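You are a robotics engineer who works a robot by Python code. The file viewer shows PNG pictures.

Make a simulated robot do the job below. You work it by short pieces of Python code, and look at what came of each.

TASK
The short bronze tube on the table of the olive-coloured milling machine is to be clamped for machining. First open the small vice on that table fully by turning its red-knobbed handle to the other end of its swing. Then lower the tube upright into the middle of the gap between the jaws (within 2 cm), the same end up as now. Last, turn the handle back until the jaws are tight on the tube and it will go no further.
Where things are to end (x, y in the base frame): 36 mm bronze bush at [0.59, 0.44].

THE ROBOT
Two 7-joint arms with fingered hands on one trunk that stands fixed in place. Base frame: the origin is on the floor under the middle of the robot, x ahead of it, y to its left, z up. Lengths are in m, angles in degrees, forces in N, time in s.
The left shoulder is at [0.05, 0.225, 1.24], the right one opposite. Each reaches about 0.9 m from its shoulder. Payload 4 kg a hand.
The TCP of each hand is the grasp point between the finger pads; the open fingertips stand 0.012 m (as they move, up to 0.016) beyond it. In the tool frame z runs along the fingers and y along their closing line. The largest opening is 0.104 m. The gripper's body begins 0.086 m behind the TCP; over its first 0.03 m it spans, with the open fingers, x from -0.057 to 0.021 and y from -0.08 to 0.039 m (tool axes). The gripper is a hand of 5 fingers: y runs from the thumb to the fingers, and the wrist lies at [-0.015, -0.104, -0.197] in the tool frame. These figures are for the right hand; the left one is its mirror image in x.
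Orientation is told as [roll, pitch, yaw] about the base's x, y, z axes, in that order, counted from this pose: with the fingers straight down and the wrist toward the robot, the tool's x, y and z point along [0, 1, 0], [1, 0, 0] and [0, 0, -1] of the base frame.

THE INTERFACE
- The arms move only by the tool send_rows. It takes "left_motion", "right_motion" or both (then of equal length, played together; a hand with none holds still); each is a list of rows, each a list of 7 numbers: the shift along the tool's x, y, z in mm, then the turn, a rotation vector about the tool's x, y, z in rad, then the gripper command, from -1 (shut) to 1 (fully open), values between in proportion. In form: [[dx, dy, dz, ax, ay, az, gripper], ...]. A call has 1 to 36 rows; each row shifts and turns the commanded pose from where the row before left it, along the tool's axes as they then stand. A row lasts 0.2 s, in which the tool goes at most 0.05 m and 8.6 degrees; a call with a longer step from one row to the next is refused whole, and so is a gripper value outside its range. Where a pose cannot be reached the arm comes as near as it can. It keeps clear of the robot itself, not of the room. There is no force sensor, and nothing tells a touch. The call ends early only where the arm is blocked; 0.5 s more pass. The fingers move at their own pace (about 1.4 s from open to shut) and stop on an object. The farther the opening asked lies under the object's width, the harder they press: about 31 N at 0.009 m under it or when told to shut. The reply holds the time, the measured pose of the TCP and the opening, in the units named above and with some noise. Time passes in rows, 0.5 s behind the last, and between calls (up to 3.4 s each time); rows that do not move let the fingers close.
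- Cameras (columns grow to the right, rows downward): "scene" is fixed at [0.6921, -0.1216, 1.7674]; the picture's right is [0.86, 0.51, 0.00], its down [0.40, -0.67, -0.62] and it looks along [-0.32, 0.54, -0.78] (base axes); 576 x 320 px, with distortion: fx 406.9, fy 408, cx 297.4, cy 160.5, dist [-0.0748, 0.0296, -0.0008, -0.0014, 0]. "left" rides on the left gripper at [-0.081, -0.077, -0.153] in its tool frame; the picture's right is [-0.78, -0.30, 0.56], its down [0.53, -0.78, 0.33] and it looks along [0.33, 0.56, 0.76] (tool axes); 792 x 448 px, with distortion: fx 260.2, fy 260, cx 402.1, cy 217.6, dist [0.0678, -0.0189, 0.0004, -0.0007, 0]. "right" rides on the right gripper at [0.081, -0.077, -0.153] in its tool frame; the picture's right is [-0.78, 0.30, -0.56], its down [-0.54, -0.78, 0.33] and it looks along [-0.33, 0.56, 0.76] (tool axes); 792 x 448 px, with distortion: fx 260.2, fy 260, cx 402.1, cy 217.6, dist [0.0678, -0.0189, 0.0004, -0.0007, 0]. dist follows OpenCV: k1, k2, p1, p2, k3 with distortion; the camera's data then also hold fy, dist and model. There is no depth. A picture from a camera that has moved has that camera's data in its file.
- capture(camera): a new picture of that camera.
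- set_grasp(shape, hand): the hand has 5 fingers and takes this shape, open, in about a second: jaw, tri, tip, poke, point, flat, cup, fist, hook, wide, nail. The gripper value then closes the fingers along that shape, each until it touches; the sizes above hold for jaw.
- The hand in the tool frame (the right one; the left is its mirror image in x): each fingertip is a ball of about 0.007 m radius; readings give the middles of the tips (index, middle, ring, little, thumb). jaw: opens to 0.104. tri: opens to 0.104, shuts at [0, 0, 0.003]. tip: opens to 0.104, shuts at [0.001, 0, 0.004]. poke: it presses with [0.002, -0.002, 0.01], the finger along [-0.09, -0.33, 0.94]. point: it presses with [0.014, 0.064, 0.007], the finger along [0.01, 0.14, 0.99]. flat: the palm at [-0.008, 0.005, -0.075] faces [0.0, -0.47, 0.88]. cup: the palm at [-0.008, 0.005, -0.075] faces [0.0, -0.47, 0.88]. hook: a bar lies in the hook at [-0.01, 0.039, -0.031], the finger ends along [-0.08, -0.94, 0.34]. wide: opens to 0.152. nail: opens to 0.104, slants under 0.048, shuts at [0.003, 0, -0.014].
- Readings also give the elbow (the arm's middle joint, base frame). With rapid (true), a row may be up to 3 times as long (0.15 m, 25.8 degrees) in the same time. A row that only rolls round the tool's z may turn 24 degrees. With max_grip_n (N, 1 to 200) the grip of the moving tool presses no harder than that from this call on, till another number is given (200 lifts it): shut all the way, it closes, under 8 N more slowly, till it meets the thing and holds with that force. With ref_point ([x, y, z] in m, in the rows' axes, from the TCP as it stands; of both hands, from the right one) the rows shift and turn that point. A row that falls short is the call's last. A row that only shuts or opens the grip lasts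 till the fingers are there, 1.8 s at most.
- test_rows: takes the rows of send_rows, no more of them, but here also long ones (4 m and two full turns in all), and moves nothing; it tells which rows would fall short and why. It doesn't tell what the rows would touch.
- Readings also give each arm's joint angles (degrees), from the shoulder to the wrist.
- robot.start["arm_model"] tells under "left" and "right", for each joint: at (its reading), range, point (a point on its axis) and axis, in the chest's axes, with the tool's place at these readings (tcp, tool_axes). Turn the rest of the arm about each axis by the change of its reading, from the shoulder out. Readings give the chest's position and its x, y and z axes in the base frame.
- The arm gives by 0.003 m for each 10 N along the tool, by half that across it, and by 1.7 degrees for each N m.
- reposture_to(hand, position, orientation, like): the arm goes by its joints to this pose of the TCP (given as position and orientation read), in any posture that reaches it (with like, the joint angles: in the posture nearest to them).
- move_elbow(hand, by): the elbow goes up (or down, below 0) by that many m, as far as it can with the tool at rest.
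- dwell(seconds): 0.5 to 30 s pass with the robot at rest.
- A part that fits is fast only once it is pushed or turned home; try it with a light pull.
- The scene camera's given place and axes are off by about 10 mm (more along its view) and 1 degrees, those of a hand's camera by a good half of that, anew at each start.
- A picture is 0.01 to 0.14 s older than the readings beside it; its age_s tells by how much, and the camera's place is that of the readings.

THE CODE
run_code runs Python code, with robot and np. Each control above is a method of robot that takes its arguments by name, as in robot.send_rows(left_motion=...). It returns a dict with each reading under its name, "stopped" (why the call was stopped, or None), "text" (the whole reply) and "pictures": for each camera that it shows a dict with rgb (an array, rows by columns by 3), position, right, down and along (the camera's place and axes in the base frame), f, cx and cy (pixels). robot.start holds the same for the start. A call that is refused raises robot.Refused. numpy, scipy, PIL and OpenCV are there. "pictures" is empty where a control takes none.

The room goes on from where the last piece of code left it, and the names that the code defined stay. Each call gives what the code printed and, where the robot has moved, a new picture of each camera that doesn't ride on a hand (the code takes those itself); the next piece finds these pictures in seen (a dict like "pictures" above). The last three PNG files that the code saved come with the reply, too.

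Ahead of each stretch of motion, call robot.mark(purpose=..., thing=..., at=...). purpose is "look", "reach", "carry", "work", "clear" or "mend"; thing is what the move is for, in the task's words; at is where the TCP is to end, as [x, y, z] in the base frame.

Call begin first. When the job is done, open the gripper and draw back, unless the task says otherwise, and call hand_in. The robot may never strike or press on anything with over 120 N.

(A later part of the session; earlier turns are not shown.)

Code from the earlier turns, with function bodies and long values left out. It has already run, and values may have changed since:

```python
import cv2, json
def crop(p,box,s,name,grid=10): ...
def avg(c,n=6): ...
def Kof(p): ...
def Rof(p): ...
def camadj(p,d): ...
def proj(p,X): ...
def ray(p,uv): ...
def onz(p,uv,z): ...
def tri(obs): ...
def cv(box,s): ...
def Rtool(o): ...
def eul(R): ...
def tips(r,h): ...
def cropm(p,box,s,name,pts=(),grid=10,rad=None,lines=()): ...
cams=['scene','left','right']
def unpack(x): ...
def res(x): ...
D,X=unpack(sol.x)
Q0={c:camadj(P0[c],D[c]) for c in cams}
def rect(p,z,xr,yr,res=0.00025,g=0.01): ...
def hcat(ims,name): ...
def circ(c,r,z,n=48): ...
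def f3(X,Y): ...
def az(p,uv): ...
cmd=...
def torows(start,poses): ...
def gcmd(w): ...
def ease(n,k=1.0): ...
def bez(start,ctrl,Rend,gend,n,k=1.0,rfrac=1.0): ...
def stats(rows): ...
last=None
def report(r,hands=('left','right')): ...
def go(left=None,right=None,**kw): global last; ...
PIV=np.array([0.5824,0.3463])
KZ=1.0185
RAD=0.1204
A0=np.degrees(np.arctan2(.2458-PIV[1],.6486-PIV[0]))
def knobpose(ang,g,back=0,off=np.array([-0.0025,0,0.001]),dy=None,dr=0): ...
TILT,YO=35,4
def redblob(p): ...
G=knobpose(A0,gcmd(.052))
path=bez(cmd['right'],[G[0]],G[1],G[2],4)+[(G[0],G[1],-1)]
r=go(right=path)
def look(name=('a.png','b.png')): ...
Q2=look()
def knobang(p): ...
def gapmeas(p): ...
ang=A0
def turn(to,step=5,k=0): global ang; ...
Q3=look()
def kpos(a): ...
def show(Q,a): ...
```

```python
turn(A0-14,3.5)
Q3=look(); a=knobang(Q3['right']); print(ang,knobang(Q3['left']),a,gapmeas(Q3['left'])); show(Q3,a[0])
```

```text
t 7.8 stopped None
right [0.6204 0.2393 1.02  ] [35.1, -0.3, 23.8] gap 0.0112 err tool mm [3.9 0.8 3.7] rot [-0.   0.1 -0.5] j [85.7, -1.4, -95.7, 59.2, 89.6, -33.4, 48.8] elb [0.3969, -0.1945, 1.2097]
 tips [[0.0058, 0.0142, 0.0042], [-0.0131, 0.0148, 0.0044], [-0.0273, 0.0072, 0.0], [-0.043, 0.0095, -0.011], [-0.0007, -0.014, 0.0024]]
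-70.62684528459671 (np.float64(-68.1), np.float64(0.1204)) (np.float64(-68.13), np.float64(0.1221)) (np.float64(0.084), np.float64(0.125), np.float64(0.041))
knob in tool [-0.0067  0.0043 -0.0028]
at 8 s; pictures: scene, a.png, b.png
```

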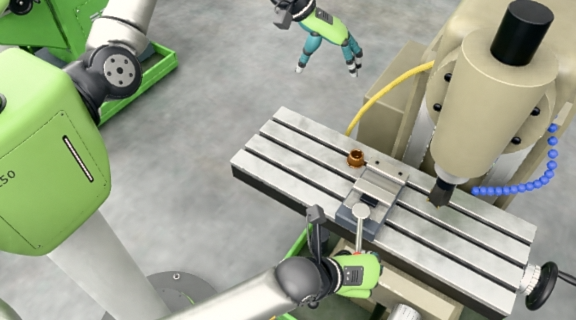

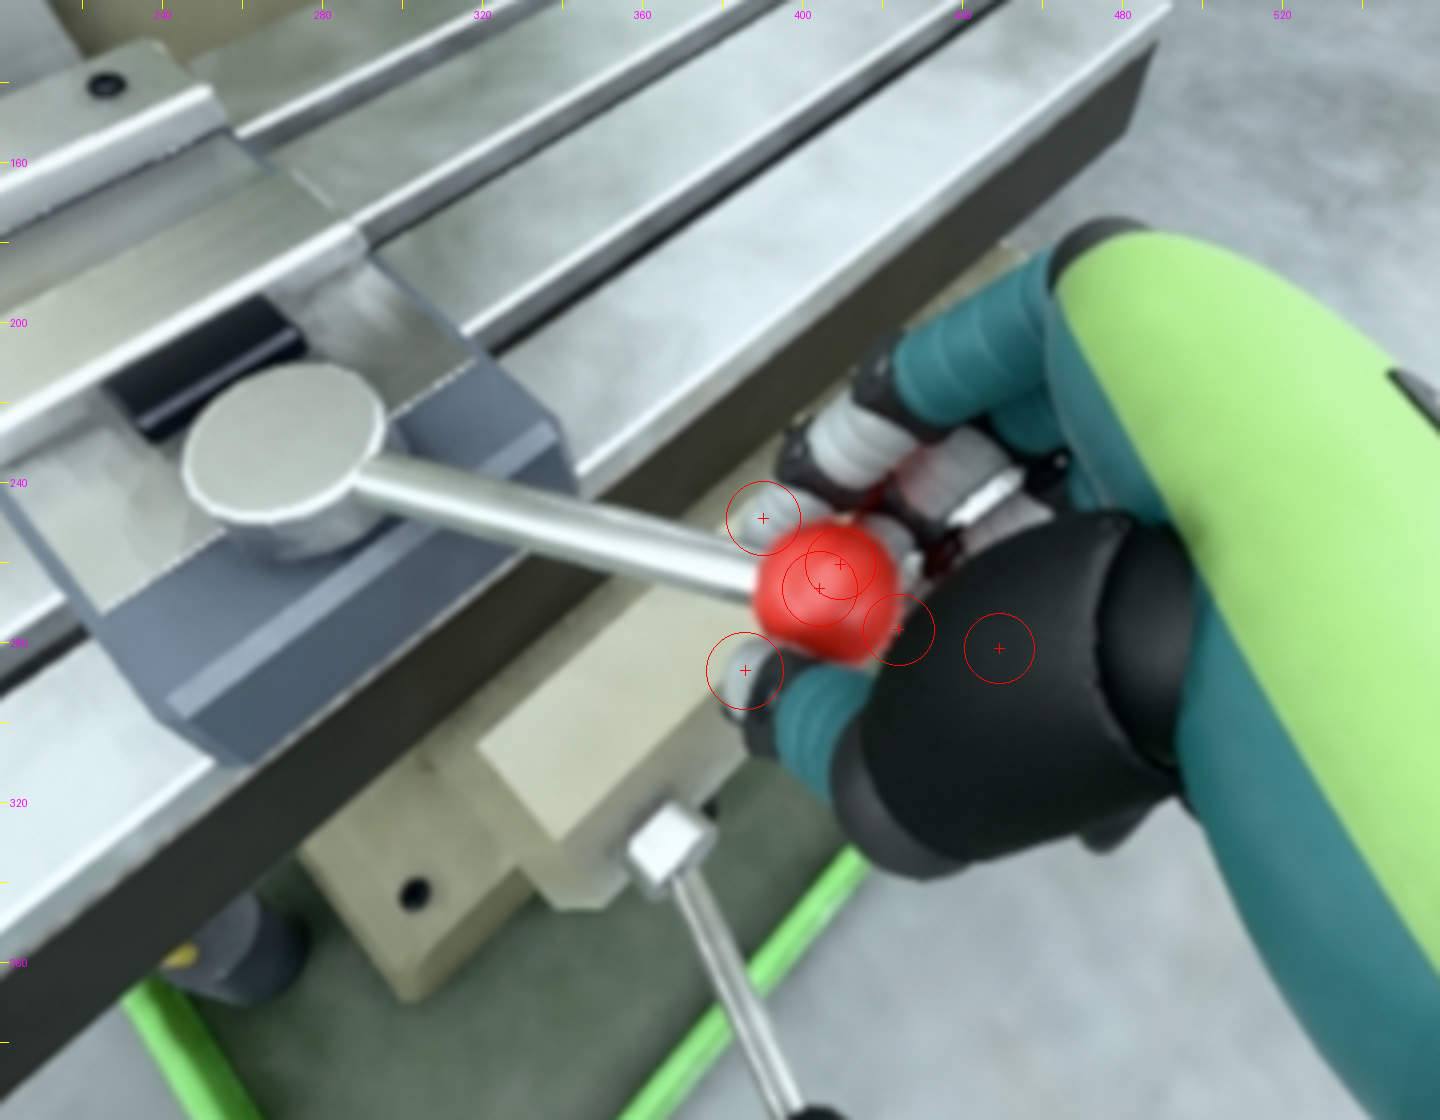

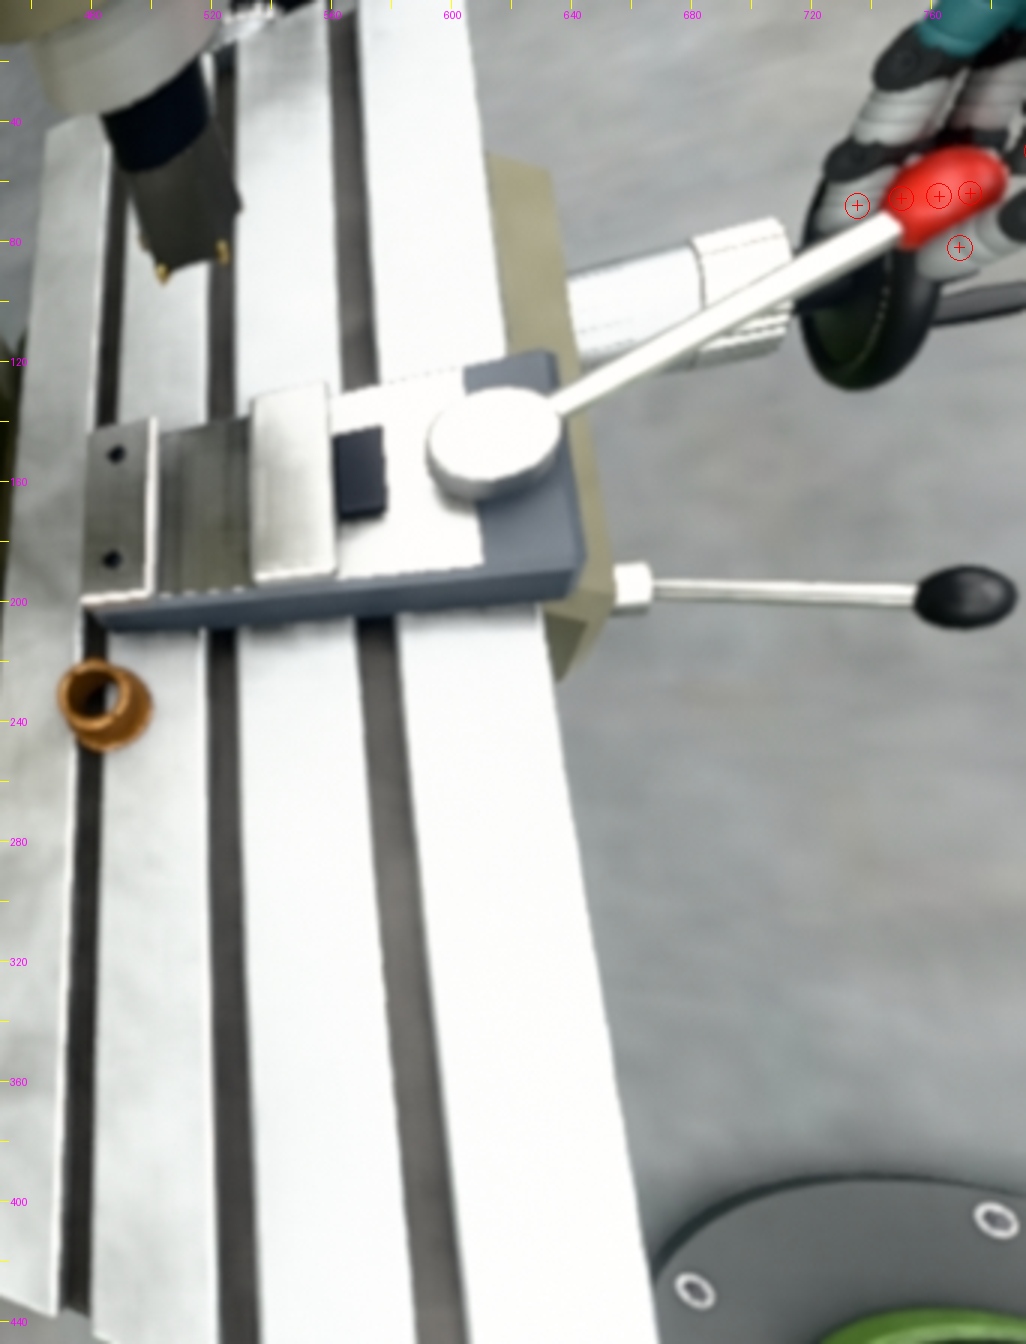

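```python
turn(A0-52,5)
Q3=look(); a=knobang(Q3['right']); print(ang,a,gapmeas(Q3['left'])); show(Q3,a[0])
```

```text
t 9.7 stopped None
right [0.5465 0.2374 1.0172] [35.2, 0.2, -14.2] gap 0.0111 err tool mm [1.4 1.2 5.3] rot [ 0.4  0.2 -0.2] j [89.4, -3.3, -100.6, 87.5, 39.9, -66.2, 133.0] elb [0.3979, -0.1856, 1.2324]
 tips [[0.0058, 0.0142, 0.0042], [-0.0102, 0.0143, 0.0044], [-0.0273, 0.0072, 0.0], [-0.043, 0.0095, -0.011], [0.0011, -0.0147, 0.0013]]
-108.62684528459671 (np.float64(-106.07), np.float64(0.1227)) (np.float64(0.0764), np.float64(0.1248), np.float64(0.0484))
knob in tool [-0.0041  0.0042 -0.0045]
at 10 s; pictures: scene, a.png, b.png
```

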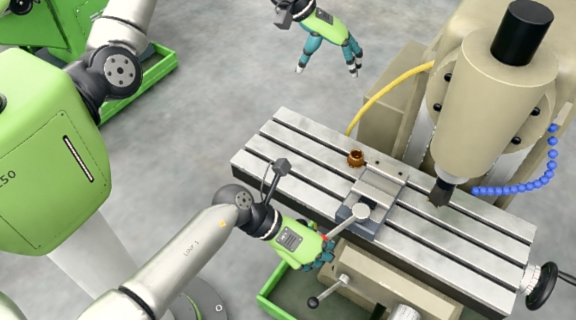

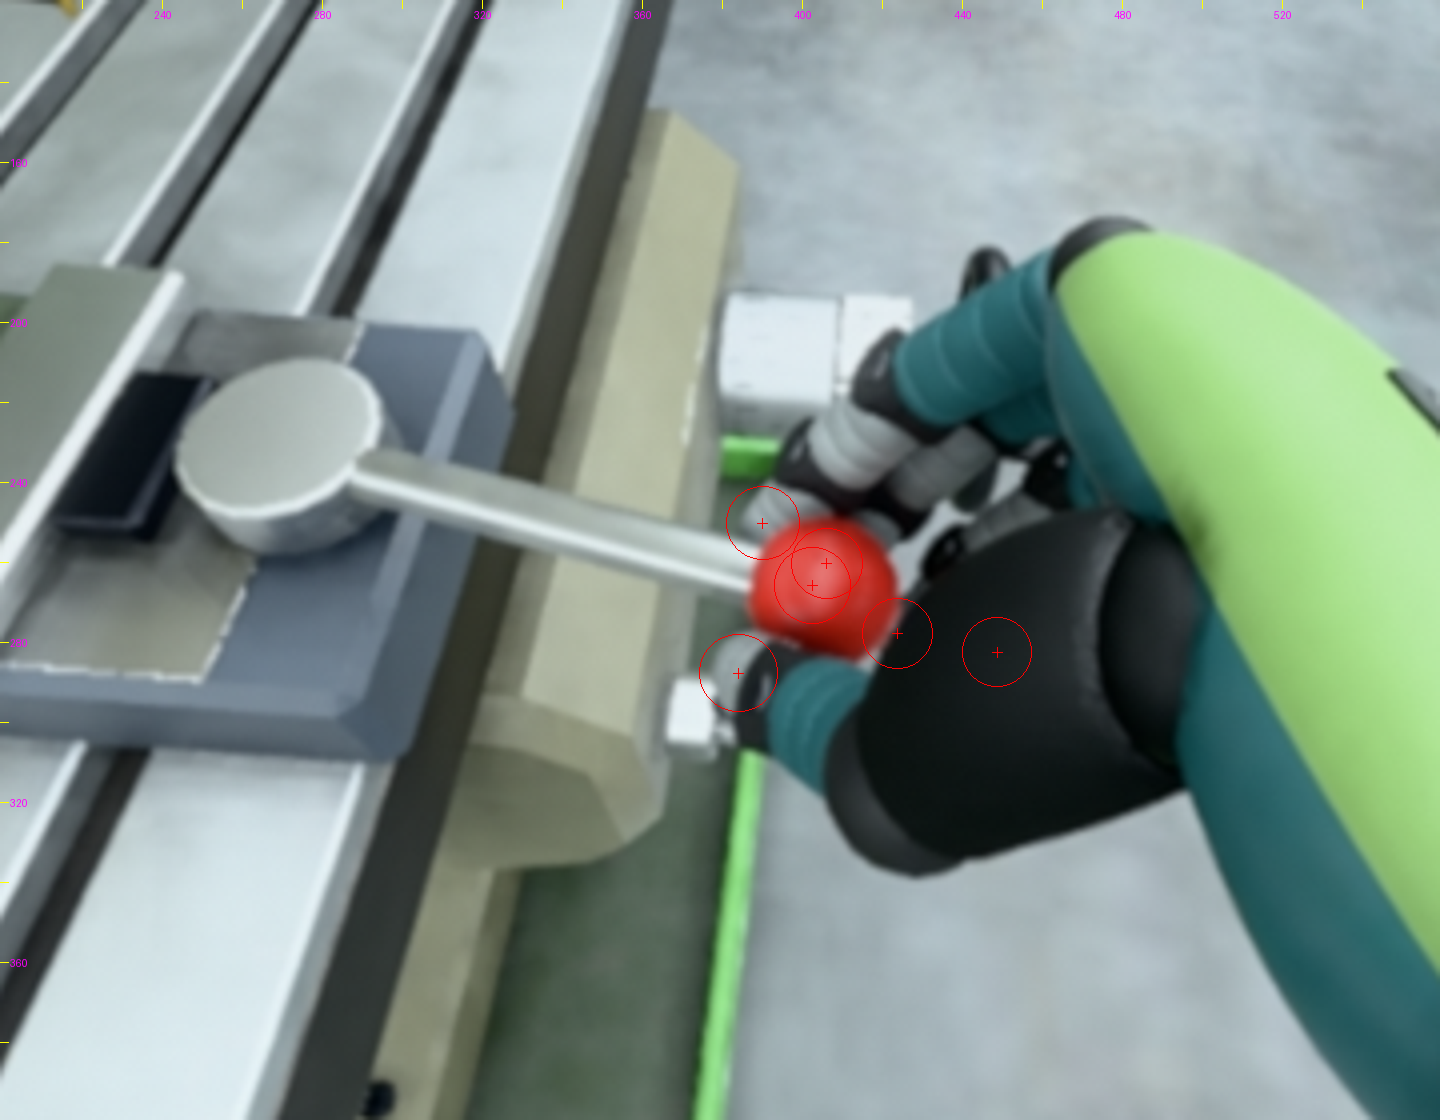

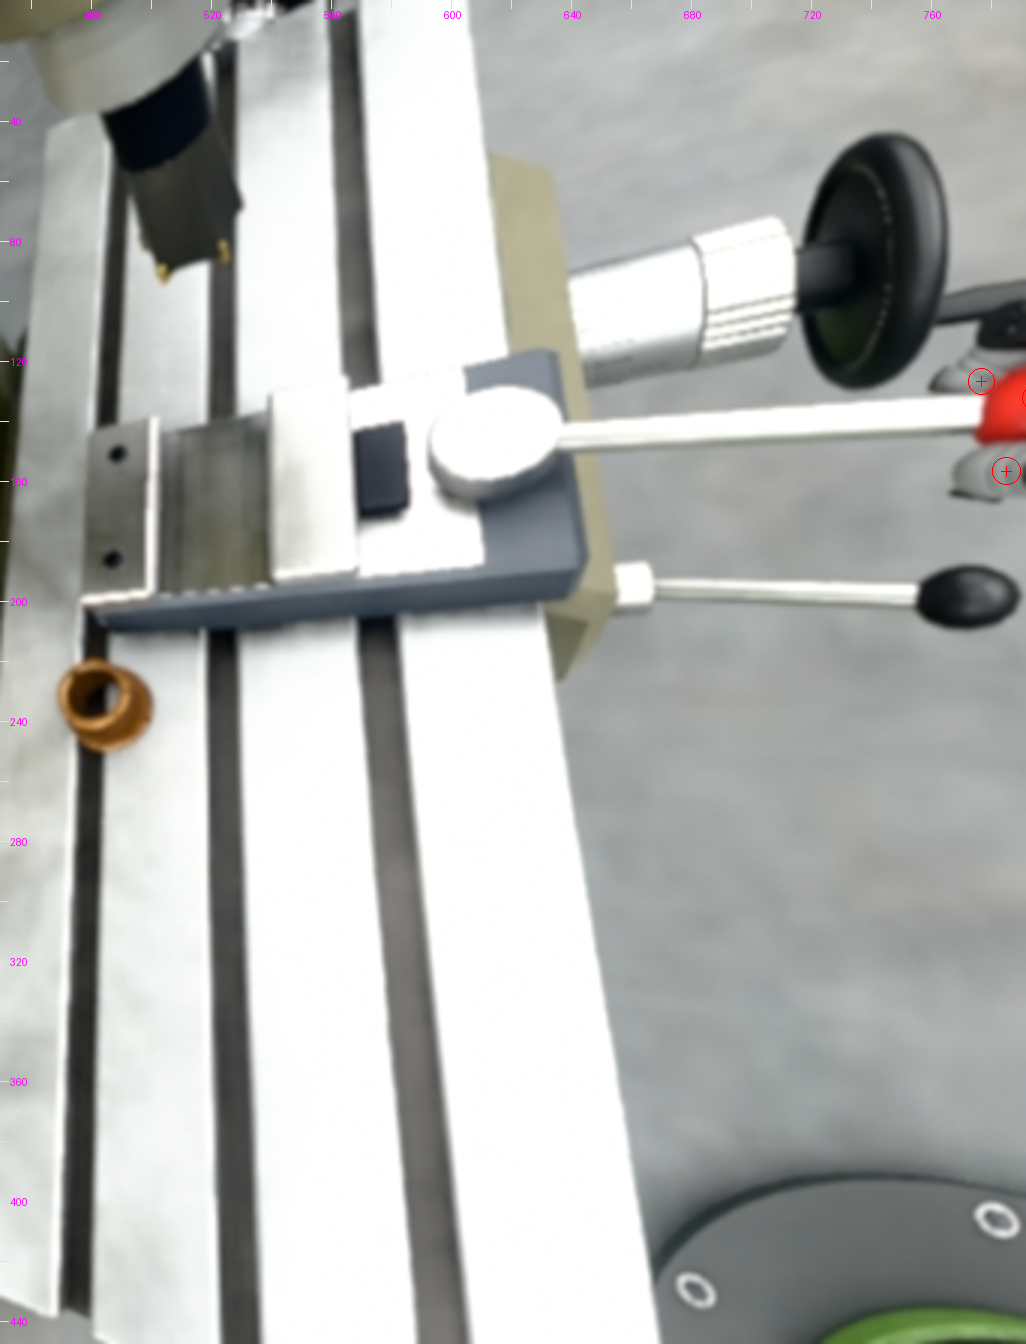

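```python
def rodang(p,lo=-175,hi=-50):
    g=p['rgb'].mean(2).astype(np.float32); best=[]
    rs=np.linspace(.05,.095,30); A_=np.arange(lo,hi,.1)
    def samp(a,o):
        a=np.radians(a); u=np.array([np.cos(a),np.sin(a)]); v=np.array([-u[1],u[0]])
        W=np.c_[PIV+rs[:,None]*u+o*v,KZ-(RAD-rs)*0.175]; uv=proj(p,W).astype(np.float32)
        return cv2.remap(g,uv[None,:,0],uv[None,:,1],cv2.INTER_LINEAR)[0].mean()
    sc=[np.mean([samp(a,o) for o in (-.003,-.0015,0,.0015,.003)])-.5*(samp(a,-.007)+samp(a,.007)) for a in A_]
    return A_[int(np.argmax(sc))].round(1)
print(rodang(Q0['left'],-70,-45),rodang(Q3['left'],-120,-90))
for lag in [0,.3,.5]:
    ds=np.arange(56,113,4)
    t=robot.test_rows(right_motion=torows(cmd['right'],[knobpose(A0-d,-1,dy=YO+lag*(d-52)) for d in ds])); print(lag,ds,t['text'].split('\n')[0])
```

```text
-57.2 -104.9
0 [ 56  60  64  68  72  76  80  84  88  92  96 100 104 108 112] right hand would fall short: row 9, 10, 11, 12, 13, 14, 15 (row 9: joint 2 at its end (1 is at the shoulder); short by 0.008 m and 4.0 degrees; no clear posture reaches the last pose from here)
0.3 [ 56  60  64  68  72  76  80  84  88  92  96 100 104 108 112] right hand would fall short: row 10, 11, 12, 13, 14, 15 (row 10: the arm would meet the robot's body; short by 0.004 m and 1.0 degrees; no clear posture reaches the last pose from here; it does with the tool turned by [20.0, 14.0, 17.0] degrees about the base axes)
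0.5 [ 56  60  64  68  72  76  80  84  88  92  96 100 104 108 112] right hand would fall short: row 12, 13, 14, 15 (row 12: joint 2 at its end (1 is at the shoulder); short by 0.007 m and 2.0 degrees; no clear posture reaches the last pose from here; it does with the tool turned by [17.0, 17.0, 17.0] degrees about the base axes)
at 10 s; pictures: scene
```

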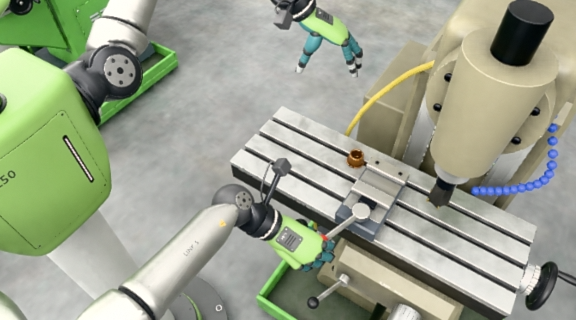

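```python
def yo(a): return YO+0.35*max(0,(A0-a)-52)
def turn(to,step=5,k=0):
    global ang
    n=max(1,int(np.ceil(abs(to-ang)/step))); r=go(right=[knobpose(ang+(to-ang)*t,-1,dy=yo(ang+(to-ang)*t)) for t in ease(n,k)]); ang=to
    print(' tips',r['right_fingertips']); return r
def chk():
    global Q3,ka
    Q3=look(); a=knobang(Q3['right']); ka=a[0]; print('hand',round(A0-ang,1),'handle',round(A0-a[0],1),a[1],'rod(left cam)',round(A0-rodang(Q3['left'],a[0]-15,a[0]+15),1),gapmeas(Q3['left'])); return a[0]
turn(A0-72,4); a=chk(); show(Q3,a)
```

```text
t 11.2 stopped None
right [0.5119 0.2542 1.0184] [35.1, -0.3, -27.8] gap 0.0107 err tool mm [0.6 3.2 3.3] rot [-0.3  0.1 -0. ] j [81.5, -11.2, -93.7, 86.4, 32.2, -87.3, 140.2] elb [0.3868, -0.1386, 1.192]
 tips [[0.0058, 0.0142, 0.0042], [-0.0102, 0.0143, 0.0044], [-0.0273, 0.0072, 0.0], [-0.043, 0.0095, -0.011], [0.0029, -0.0149, 0.0026]]
hand 72.0 handle 67.8 0.1224 rod(left cam) 67.9 (np.float64(0.0724), np.float64(0.1248), np.float64(0.0524))
knob in tool [-0.0042  0.0054 -0.0031]
at 11 s; pictures: scene, a.png, b.png
```

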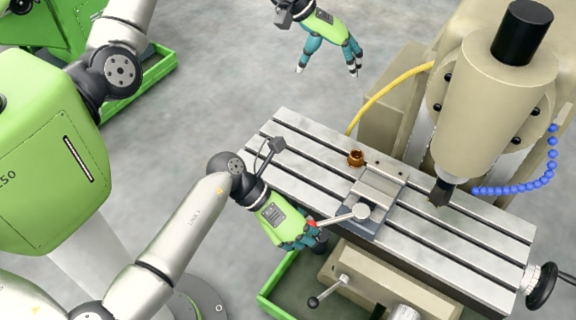

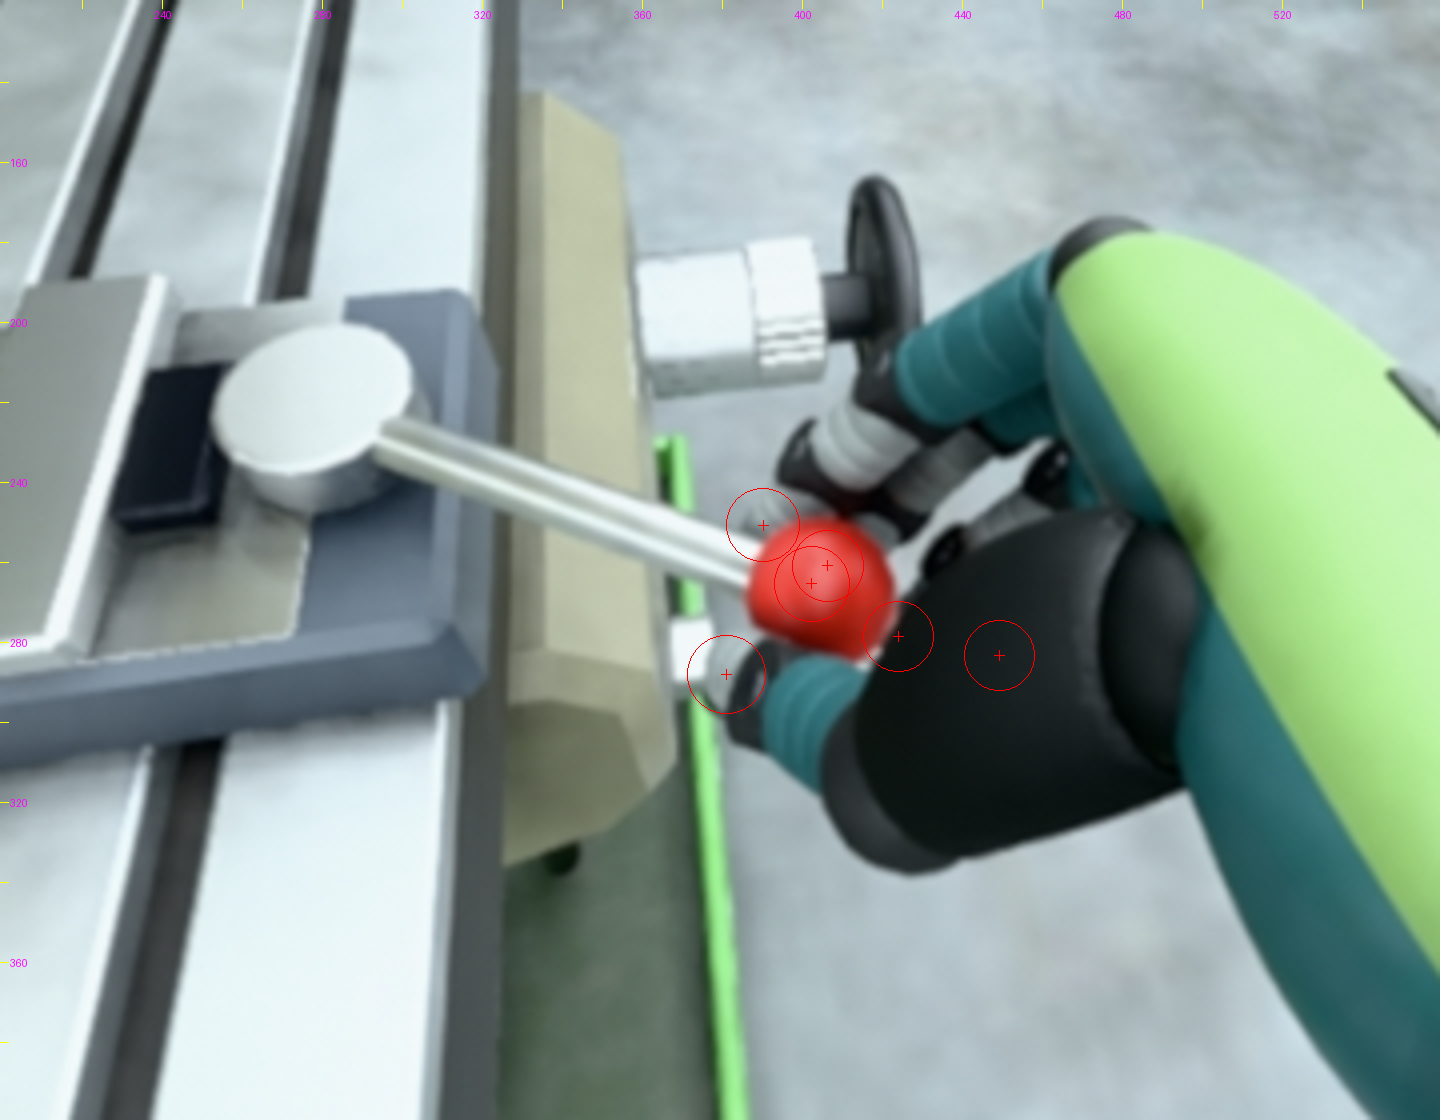

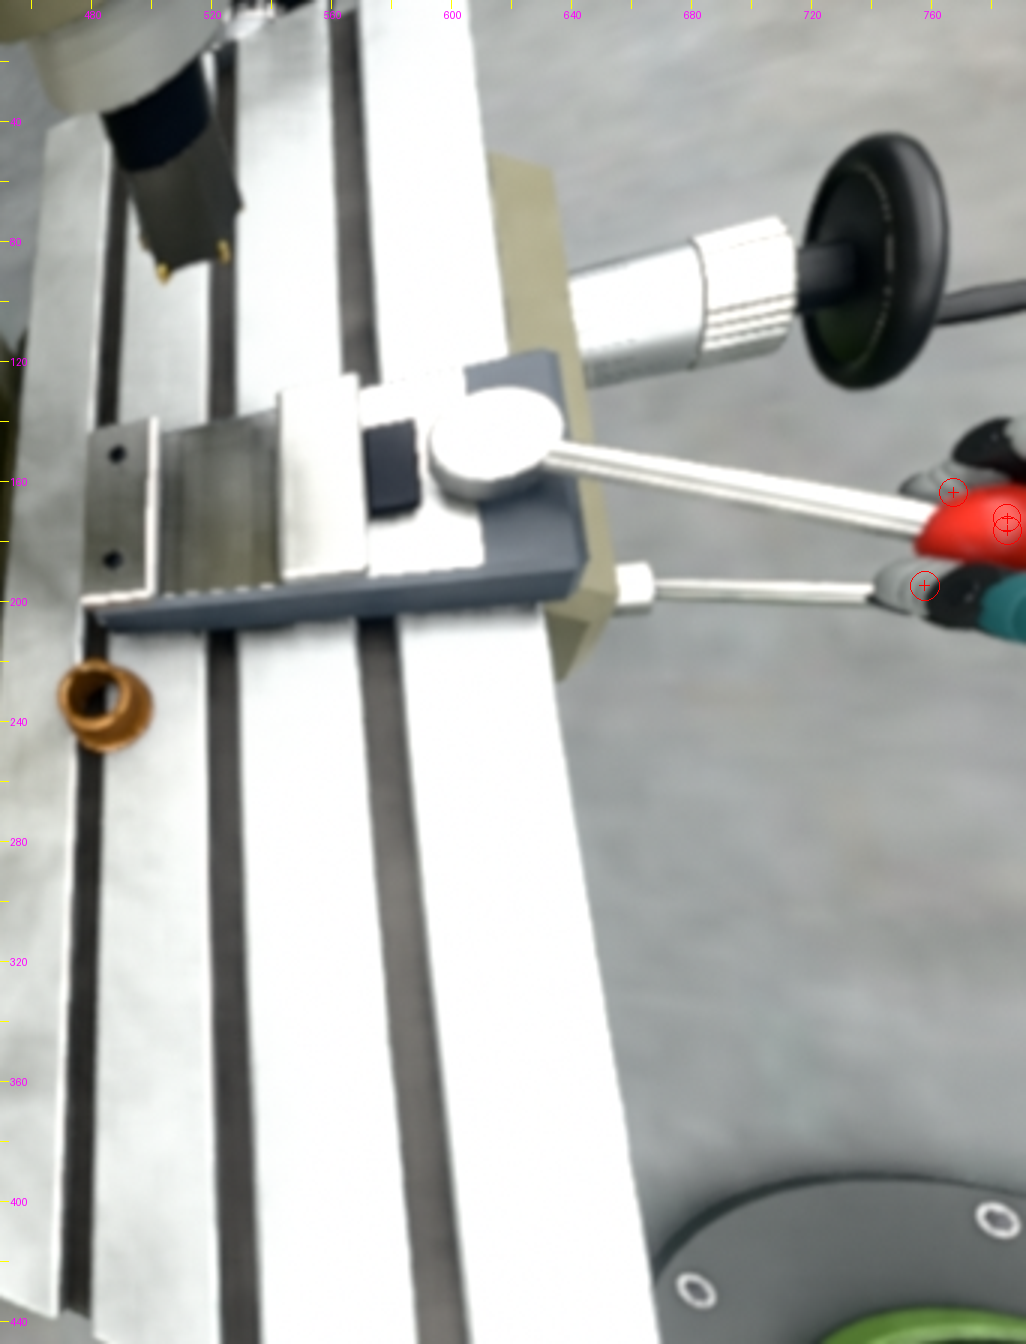

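```python
turn(A0-76,2); a=chk()
```

```text
t 11.9 stopped None
right [0.505  0.2583 1.0189] [35.1, 0.0, -30.4] gap 0.0115 err tool mm [-0.1  3.3  2.2] rot [-0.1  0.1  0.1] j [80.9, -13.1, -93.5, 85.2, 32.0, -89.9, 142.3] elb [0.3812, -0.1278, 1.1863]
 tips [[0.0061, 0.0127, 0.0036], [-0.0091, 0.0136, 0.0046], [-0.0273, 0.0072, 0.0], [-0.043, 0.0095, -0.011], [0.0029, -0.0149, 0.0026]]
hand 76.0 handle 71.3 0.1223 rod(left cam) 72.0 (np.float64(0.0718), np.float64(0.1248), np.float64(0.053))
at 12 s; pictures: scene
```

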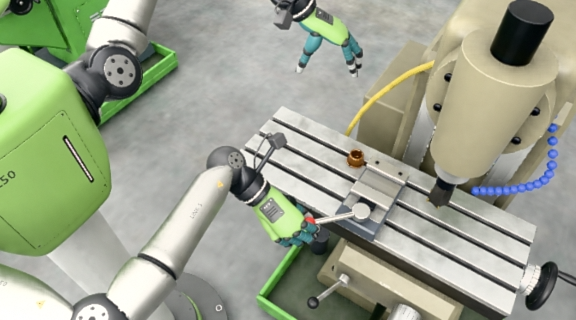

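```python
T0=TILT
ds=np.arange(80,113,4)
for lag,dt in [(.35,0),(.6,0),(.8,0),(1,0),(.6,-.4),(.6,.4)]:
    ps=[]
    for d in ds:
        TILT=T0+dt*(d-76); ps.append(knobpose(A0-d,-1,dy=yo(A0-76)+lag*(d-76)))
    TILT=T0
    t=robot.test_rows(right_motion=torows(cmd['right'],ps)); print(lag,dt,ds,t['text'].split('\n')[0][:170])
```

```text
0.35 0 [ 80  84  88  92  96 100 104 108 112] right hand would fall short: row 5, 6, 7, 8, 9 (row 5: joint 2 at its end (1 is at the shoulder); short by 0.009 m and 3.0 degrees; no clear posture reaches the last pose
0.6 0 [ 80  84  88  92  96 100 104 108 112] right hand would fall short: row 6, 7, 8, 9 (row 6: joint 2 at its end (1 is at the shoulder); short by 0.008 m and 2.0 degrees; no clear posture reaches the last pose fr
0.8 0 [ 80  84  88  92  96 100 104 108 112] right hand would fall short: row 7, 8, 9 (row 7: joint 2 at its end (1 is at the shoulder); short by 0.008 m and 1.0 degrees; no clear posture reaches the last pose from 
1 0 [ 80  84  88  92  96 100 104 108 112] right hand would fall short: row 8, 9 (row 8: the arm would meet the robot's body; short by 0.005 m and 0.0 degrees; no clear posture reaches the last pose from here; it 
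0.6 -0.4 [ 80  84  88  92  96 100 104 108 112] right hand would fall short: row 5, 6, 7, 8, 9 (row 5: joint 2 at its end (1 is at the shoulder); short by 0.009 m and 2.0 degrees; no clear posture reaches the last pose
0.6 0.4 [ 80  84  88  92  96 100 104 108 112] right hand would fall short: row 7, 8, 9 (row 7: the arm would meet the robot's body; short by 0.008 m and 2.0 degrees; no clear posture reaches the last pose from here;
at 12 s; pictures: scene
```

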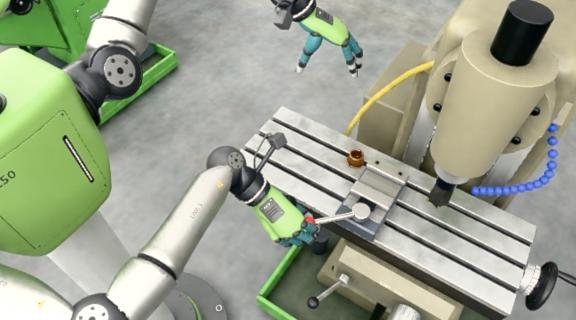

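```python
def yo(a):
    d=A0-a; return YO+0.35*np.clip(d-52,0,24)+0.8*max(0,d-76)
for d in [81,86,91,96,100]:
    prev=ka; turn(A0-d,2.5); a=chk()
    if prev-a<3.0 or last['stopped']: break
show(Q3,a)
```

```text
t 12.6 stopped None
right [0.4986 0.266  1.017 ] [35.1, -0.2, -31.6] gap 0.0114 err tool mm [-0.6  4.   4.2] rot [-0.4  0.1  0.2] j [80.6, -15.0, -93.5, 84.2, 31.8, -91.7, 143.3] elb [0.3783, -0.1149, 1.1825]
 tips [[0.0046, 0.0132, 0.0034], [-0.0111, 0.0114, 0.0038], [-0.0273, 0.0072, 0.0], [-0.043, 0.0095, -0.011], [0.0029, -0.0149, 0.0026]]
hand 81.0 handle 77.0 0.1224 rod(left cam) 77.2 (np.float64(0.0708), np.float64(0.125), np.float64(0.0542))
t 13.4 stopped None
right [0.4964 0.269  1.0179] [34.9, -0.4, -32.9] gap 0.0111 err tool mm [-1.5 10.4  2.4] rot [-0.7 -0.1  0.3] j [80.3, -16.6, -93.4, 82.9, 31.7, -93.4, 144.0] elb [0.3722, -0.108, 1.1836]
 tips [[0.0057, 0.0138, 0.0037], [-0.0113, 0.0123, 0.0043], [-0.0273, 0.0072, 0.0], [-0.043, 0.0095, -0.011], [0.0033, -0.0143, 0.0012]]
hand 86.0 handle 78.3 0.1219 rod(left cam) 79.9 (np.float64(0.0696), np.float64(0.124), np.float64(0.0544))
knob in tool [-0.0047  0.0051 -0.004 ]
at 13 s; pictures: scene, a.png, b.png
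```

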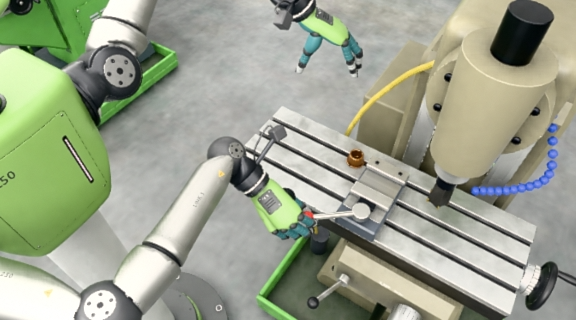

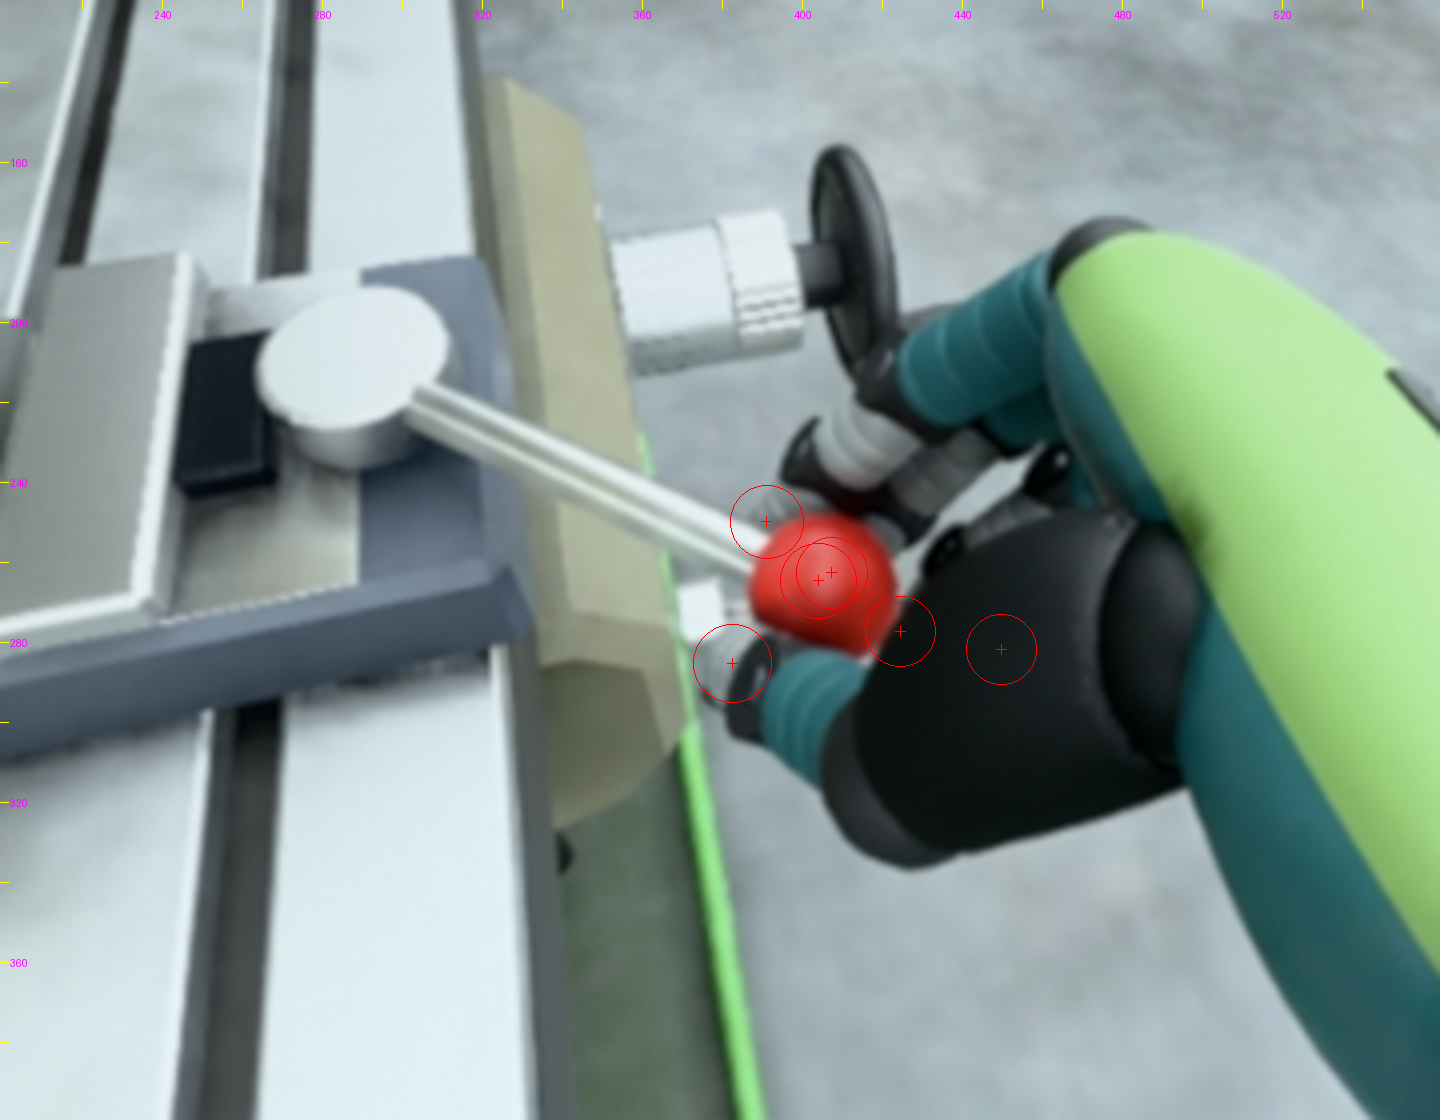

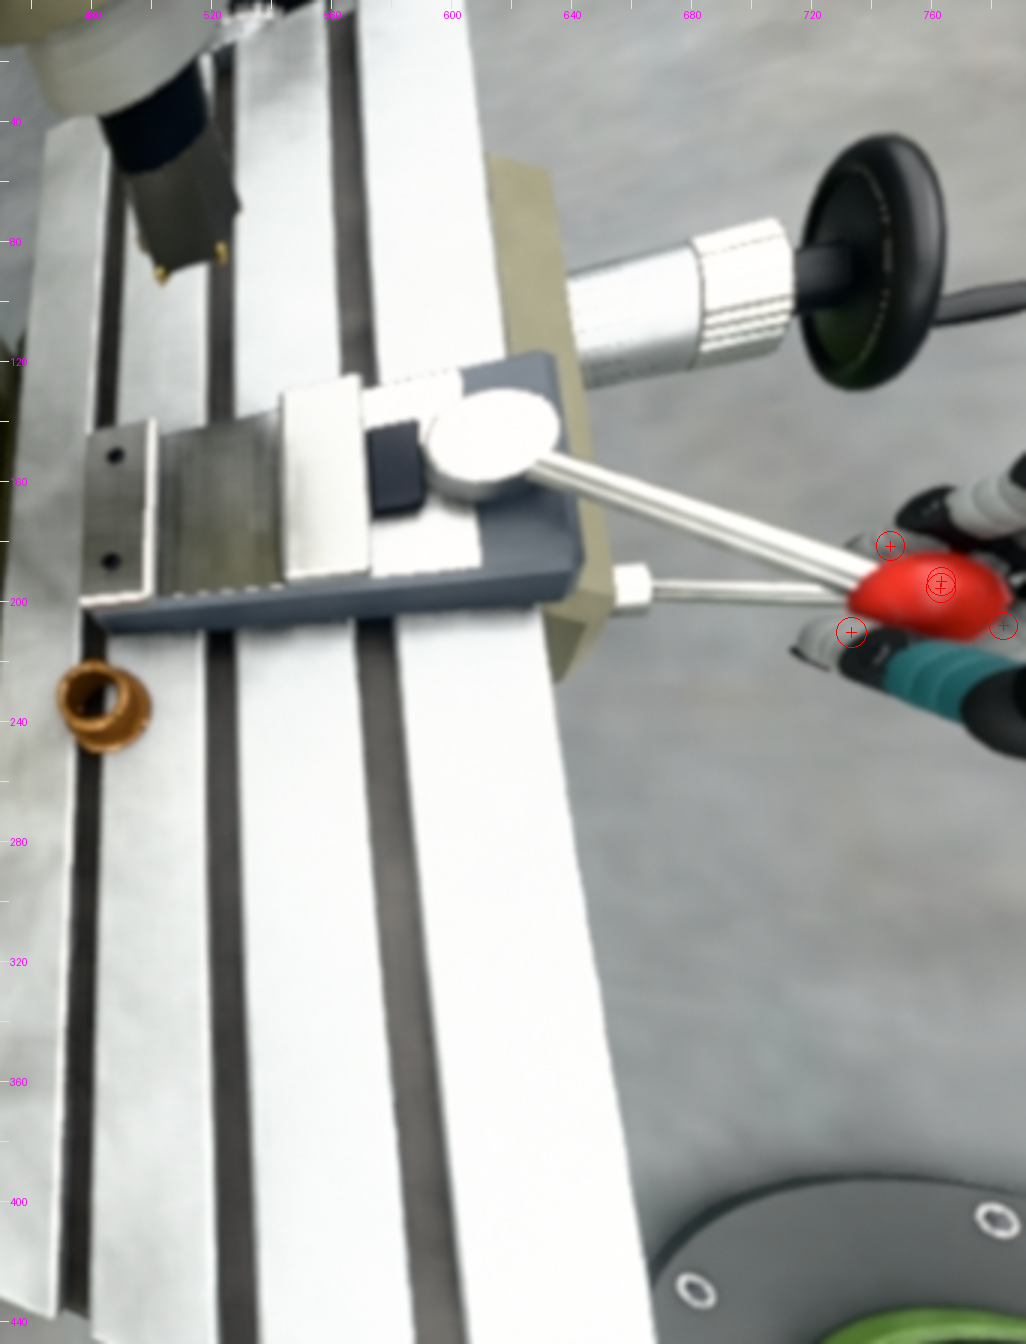

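```python
TUBE=X['tube'].copy()
def lpose(c,z,yaw,g,off=np.array([0.0025,0,0])):
    R=Rtool([0,0,yaw]); return (np.r_[c[0],c[1],z]-R@off,R,g)
rp=knobpose(A0-81.5,-1,dy=yo(A0-81.5))
rc=rp[0]+rp[1]@np.array([.081,-.077,-.153]); rw=rp[0]+rp[1]@np.array([-.015,-.104,-.197]); print('right cam',rc,'wrist',rw)
hov=lpose(TUBE,1.012,40,gcmd(.064))
path=bez(cmd['left'],[hov[0]+[-.005,.005,.09],hov[0]],hov[1],hov[2],9,k=.8)
AX=np.array([0.037,0.9993]); GAPC=PIV+AX*0.0975+np.array([.0008,0]); print('gap centre',GAPC)
rest=[lpose(TUBE,.969,40,0),lpose(TUBE,1.04,40,0),lpose(GAPC,1.045,15,0),lpose(GAPC,1.013,15,0)]
for p,R,g in path+rest:
    lc=p+R@np.array([-.081,-.077,-.153]); lw=p+R@np.array([.015,-.104,-.197]); print(p,np.linalg.norm(lc-rc).round(3),np.linalg.norm(lw-rc).round(3))
print(stats(torows(cmd['left'],path)))
t=robot.test_rows(left_motion=torows(cmd['left'],path+rest)); print(t['text'])
```

```text
right cam [0.4166 0.2889 1.1925] wrist [0.3395 0.2142 1.1735]
gap centre [0.5868 0.4437]
[0.4076 0.5011 1.1959] 0.192 0.287
[0.4234 0.5031 1.1772] 0.175 0.269
[0.4432 0.5054 1.1513] 0.155 0.245
[0.4627 0.5074 1.1211] 0.138 0.22
[0.4788 0.5086 1.0899] 0.128 0.199
[0.4897 0.5089 1.061 ] 0.126 0.183
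[0.4957 0.5085 1.0371] 0.128 0.172
[0.4981 0.5079 1.0204] 0.132 0.167
[0.4988 0.5075 1.012 ] 0.134 0.164
[0.4988 0.5075 0.969 ] 0.149 0.165
[0.4988 0.5075 1.04  ] 0.131 0.169
[0.5875 0.4413 1.045 ] 0.129 0.163
[0.5875 0.4413 1.013 ] 0.132 0.156
(9, np.float64(36.0), np.float64(1.9))
every row is in reach
left fingertips at the last pose, as now bent (base frame): [[0.645, 0.45, 1.011], [0.641, 0.467, 1.01], [0.638, 0.484, 1.014], [0.631, 0.497, 1.033], [0.53, 0.426, 1.012]]
at 13 s; pictures: scene
```

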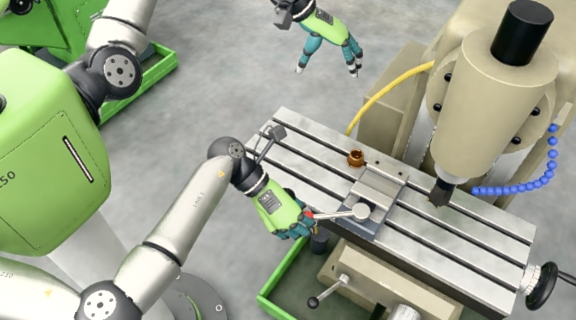

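```python
robot.mark(purpose='reach',thing='short bronze tube',at=[float(v) for v in lpose(TUBE,.969,40,0)[0]])
rr=[knobpose(A0-d,-1,dy=yo(A0-d)) for d in [84,82]+[81.5]*7]; ang=A0-81.5
r=go(left=path,right=rr)
Q4=look(); print('handle',A0-knobang(Q4['right'])[0])
ax3=np.r_[AX,0]; px3=np.array([AX[1],-AX[0],0]); P3=np.r_[PIV,1.0]
def jl(s): return [P3+ax3*s-px3*.049,P3+ax3*s+px3*.051]
cropm(Q4['left'],(0,0,792,448),2,'a.png',[X['s1'],X['s2'],X['hub']]+list(tips(r,'left')),grid=20,lines=[circ(TUBE,.018,.975),circ(TUBE,.023,.946),jl(.125),jl(.0704)])
cropm(Q4['left'],(340,170,500,350),7,'b.png',list(tips(r,'left')),rad=.007,lines=[circ(TUBE,.018,.975),circ(TUBE,.023,.946)])
cropm(Q4['scene'],(290,80,420,240),7,'c.png',list(tips(r,'left')),rad=.007,lines=[circ(TUBE,.018,.975)])
```

```text
t 16.4 stopped None
left [0.4987 0.5079 1.0129] [0.0, 0.1, 40.1] gap 0.0638 err tool mm [ 0.4  0.2 -0.9] rot [ 0.1 -0.  -0.1] j [-25.7, 111.1, 6.5, 109.7, 60.9, -54.1, 84.9] elb [0.1196, 0.5526, 1.349]
right [0.496  0.2673 1.018 ] [34.8, 0.1, -32.2] gap 0.0105 err tool mm [-0.4  2.1  3. ] rot [-0.4 -0.2  0.8] j [80.2, -15.6, -93.1, 83.7, 31.9, -92.5, 143.3] elb [0.3793, -0.1137, 1.1824]
handle 77.9231547154033
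at 16 s; pictures: scene, a.png, b.png, c.png
```

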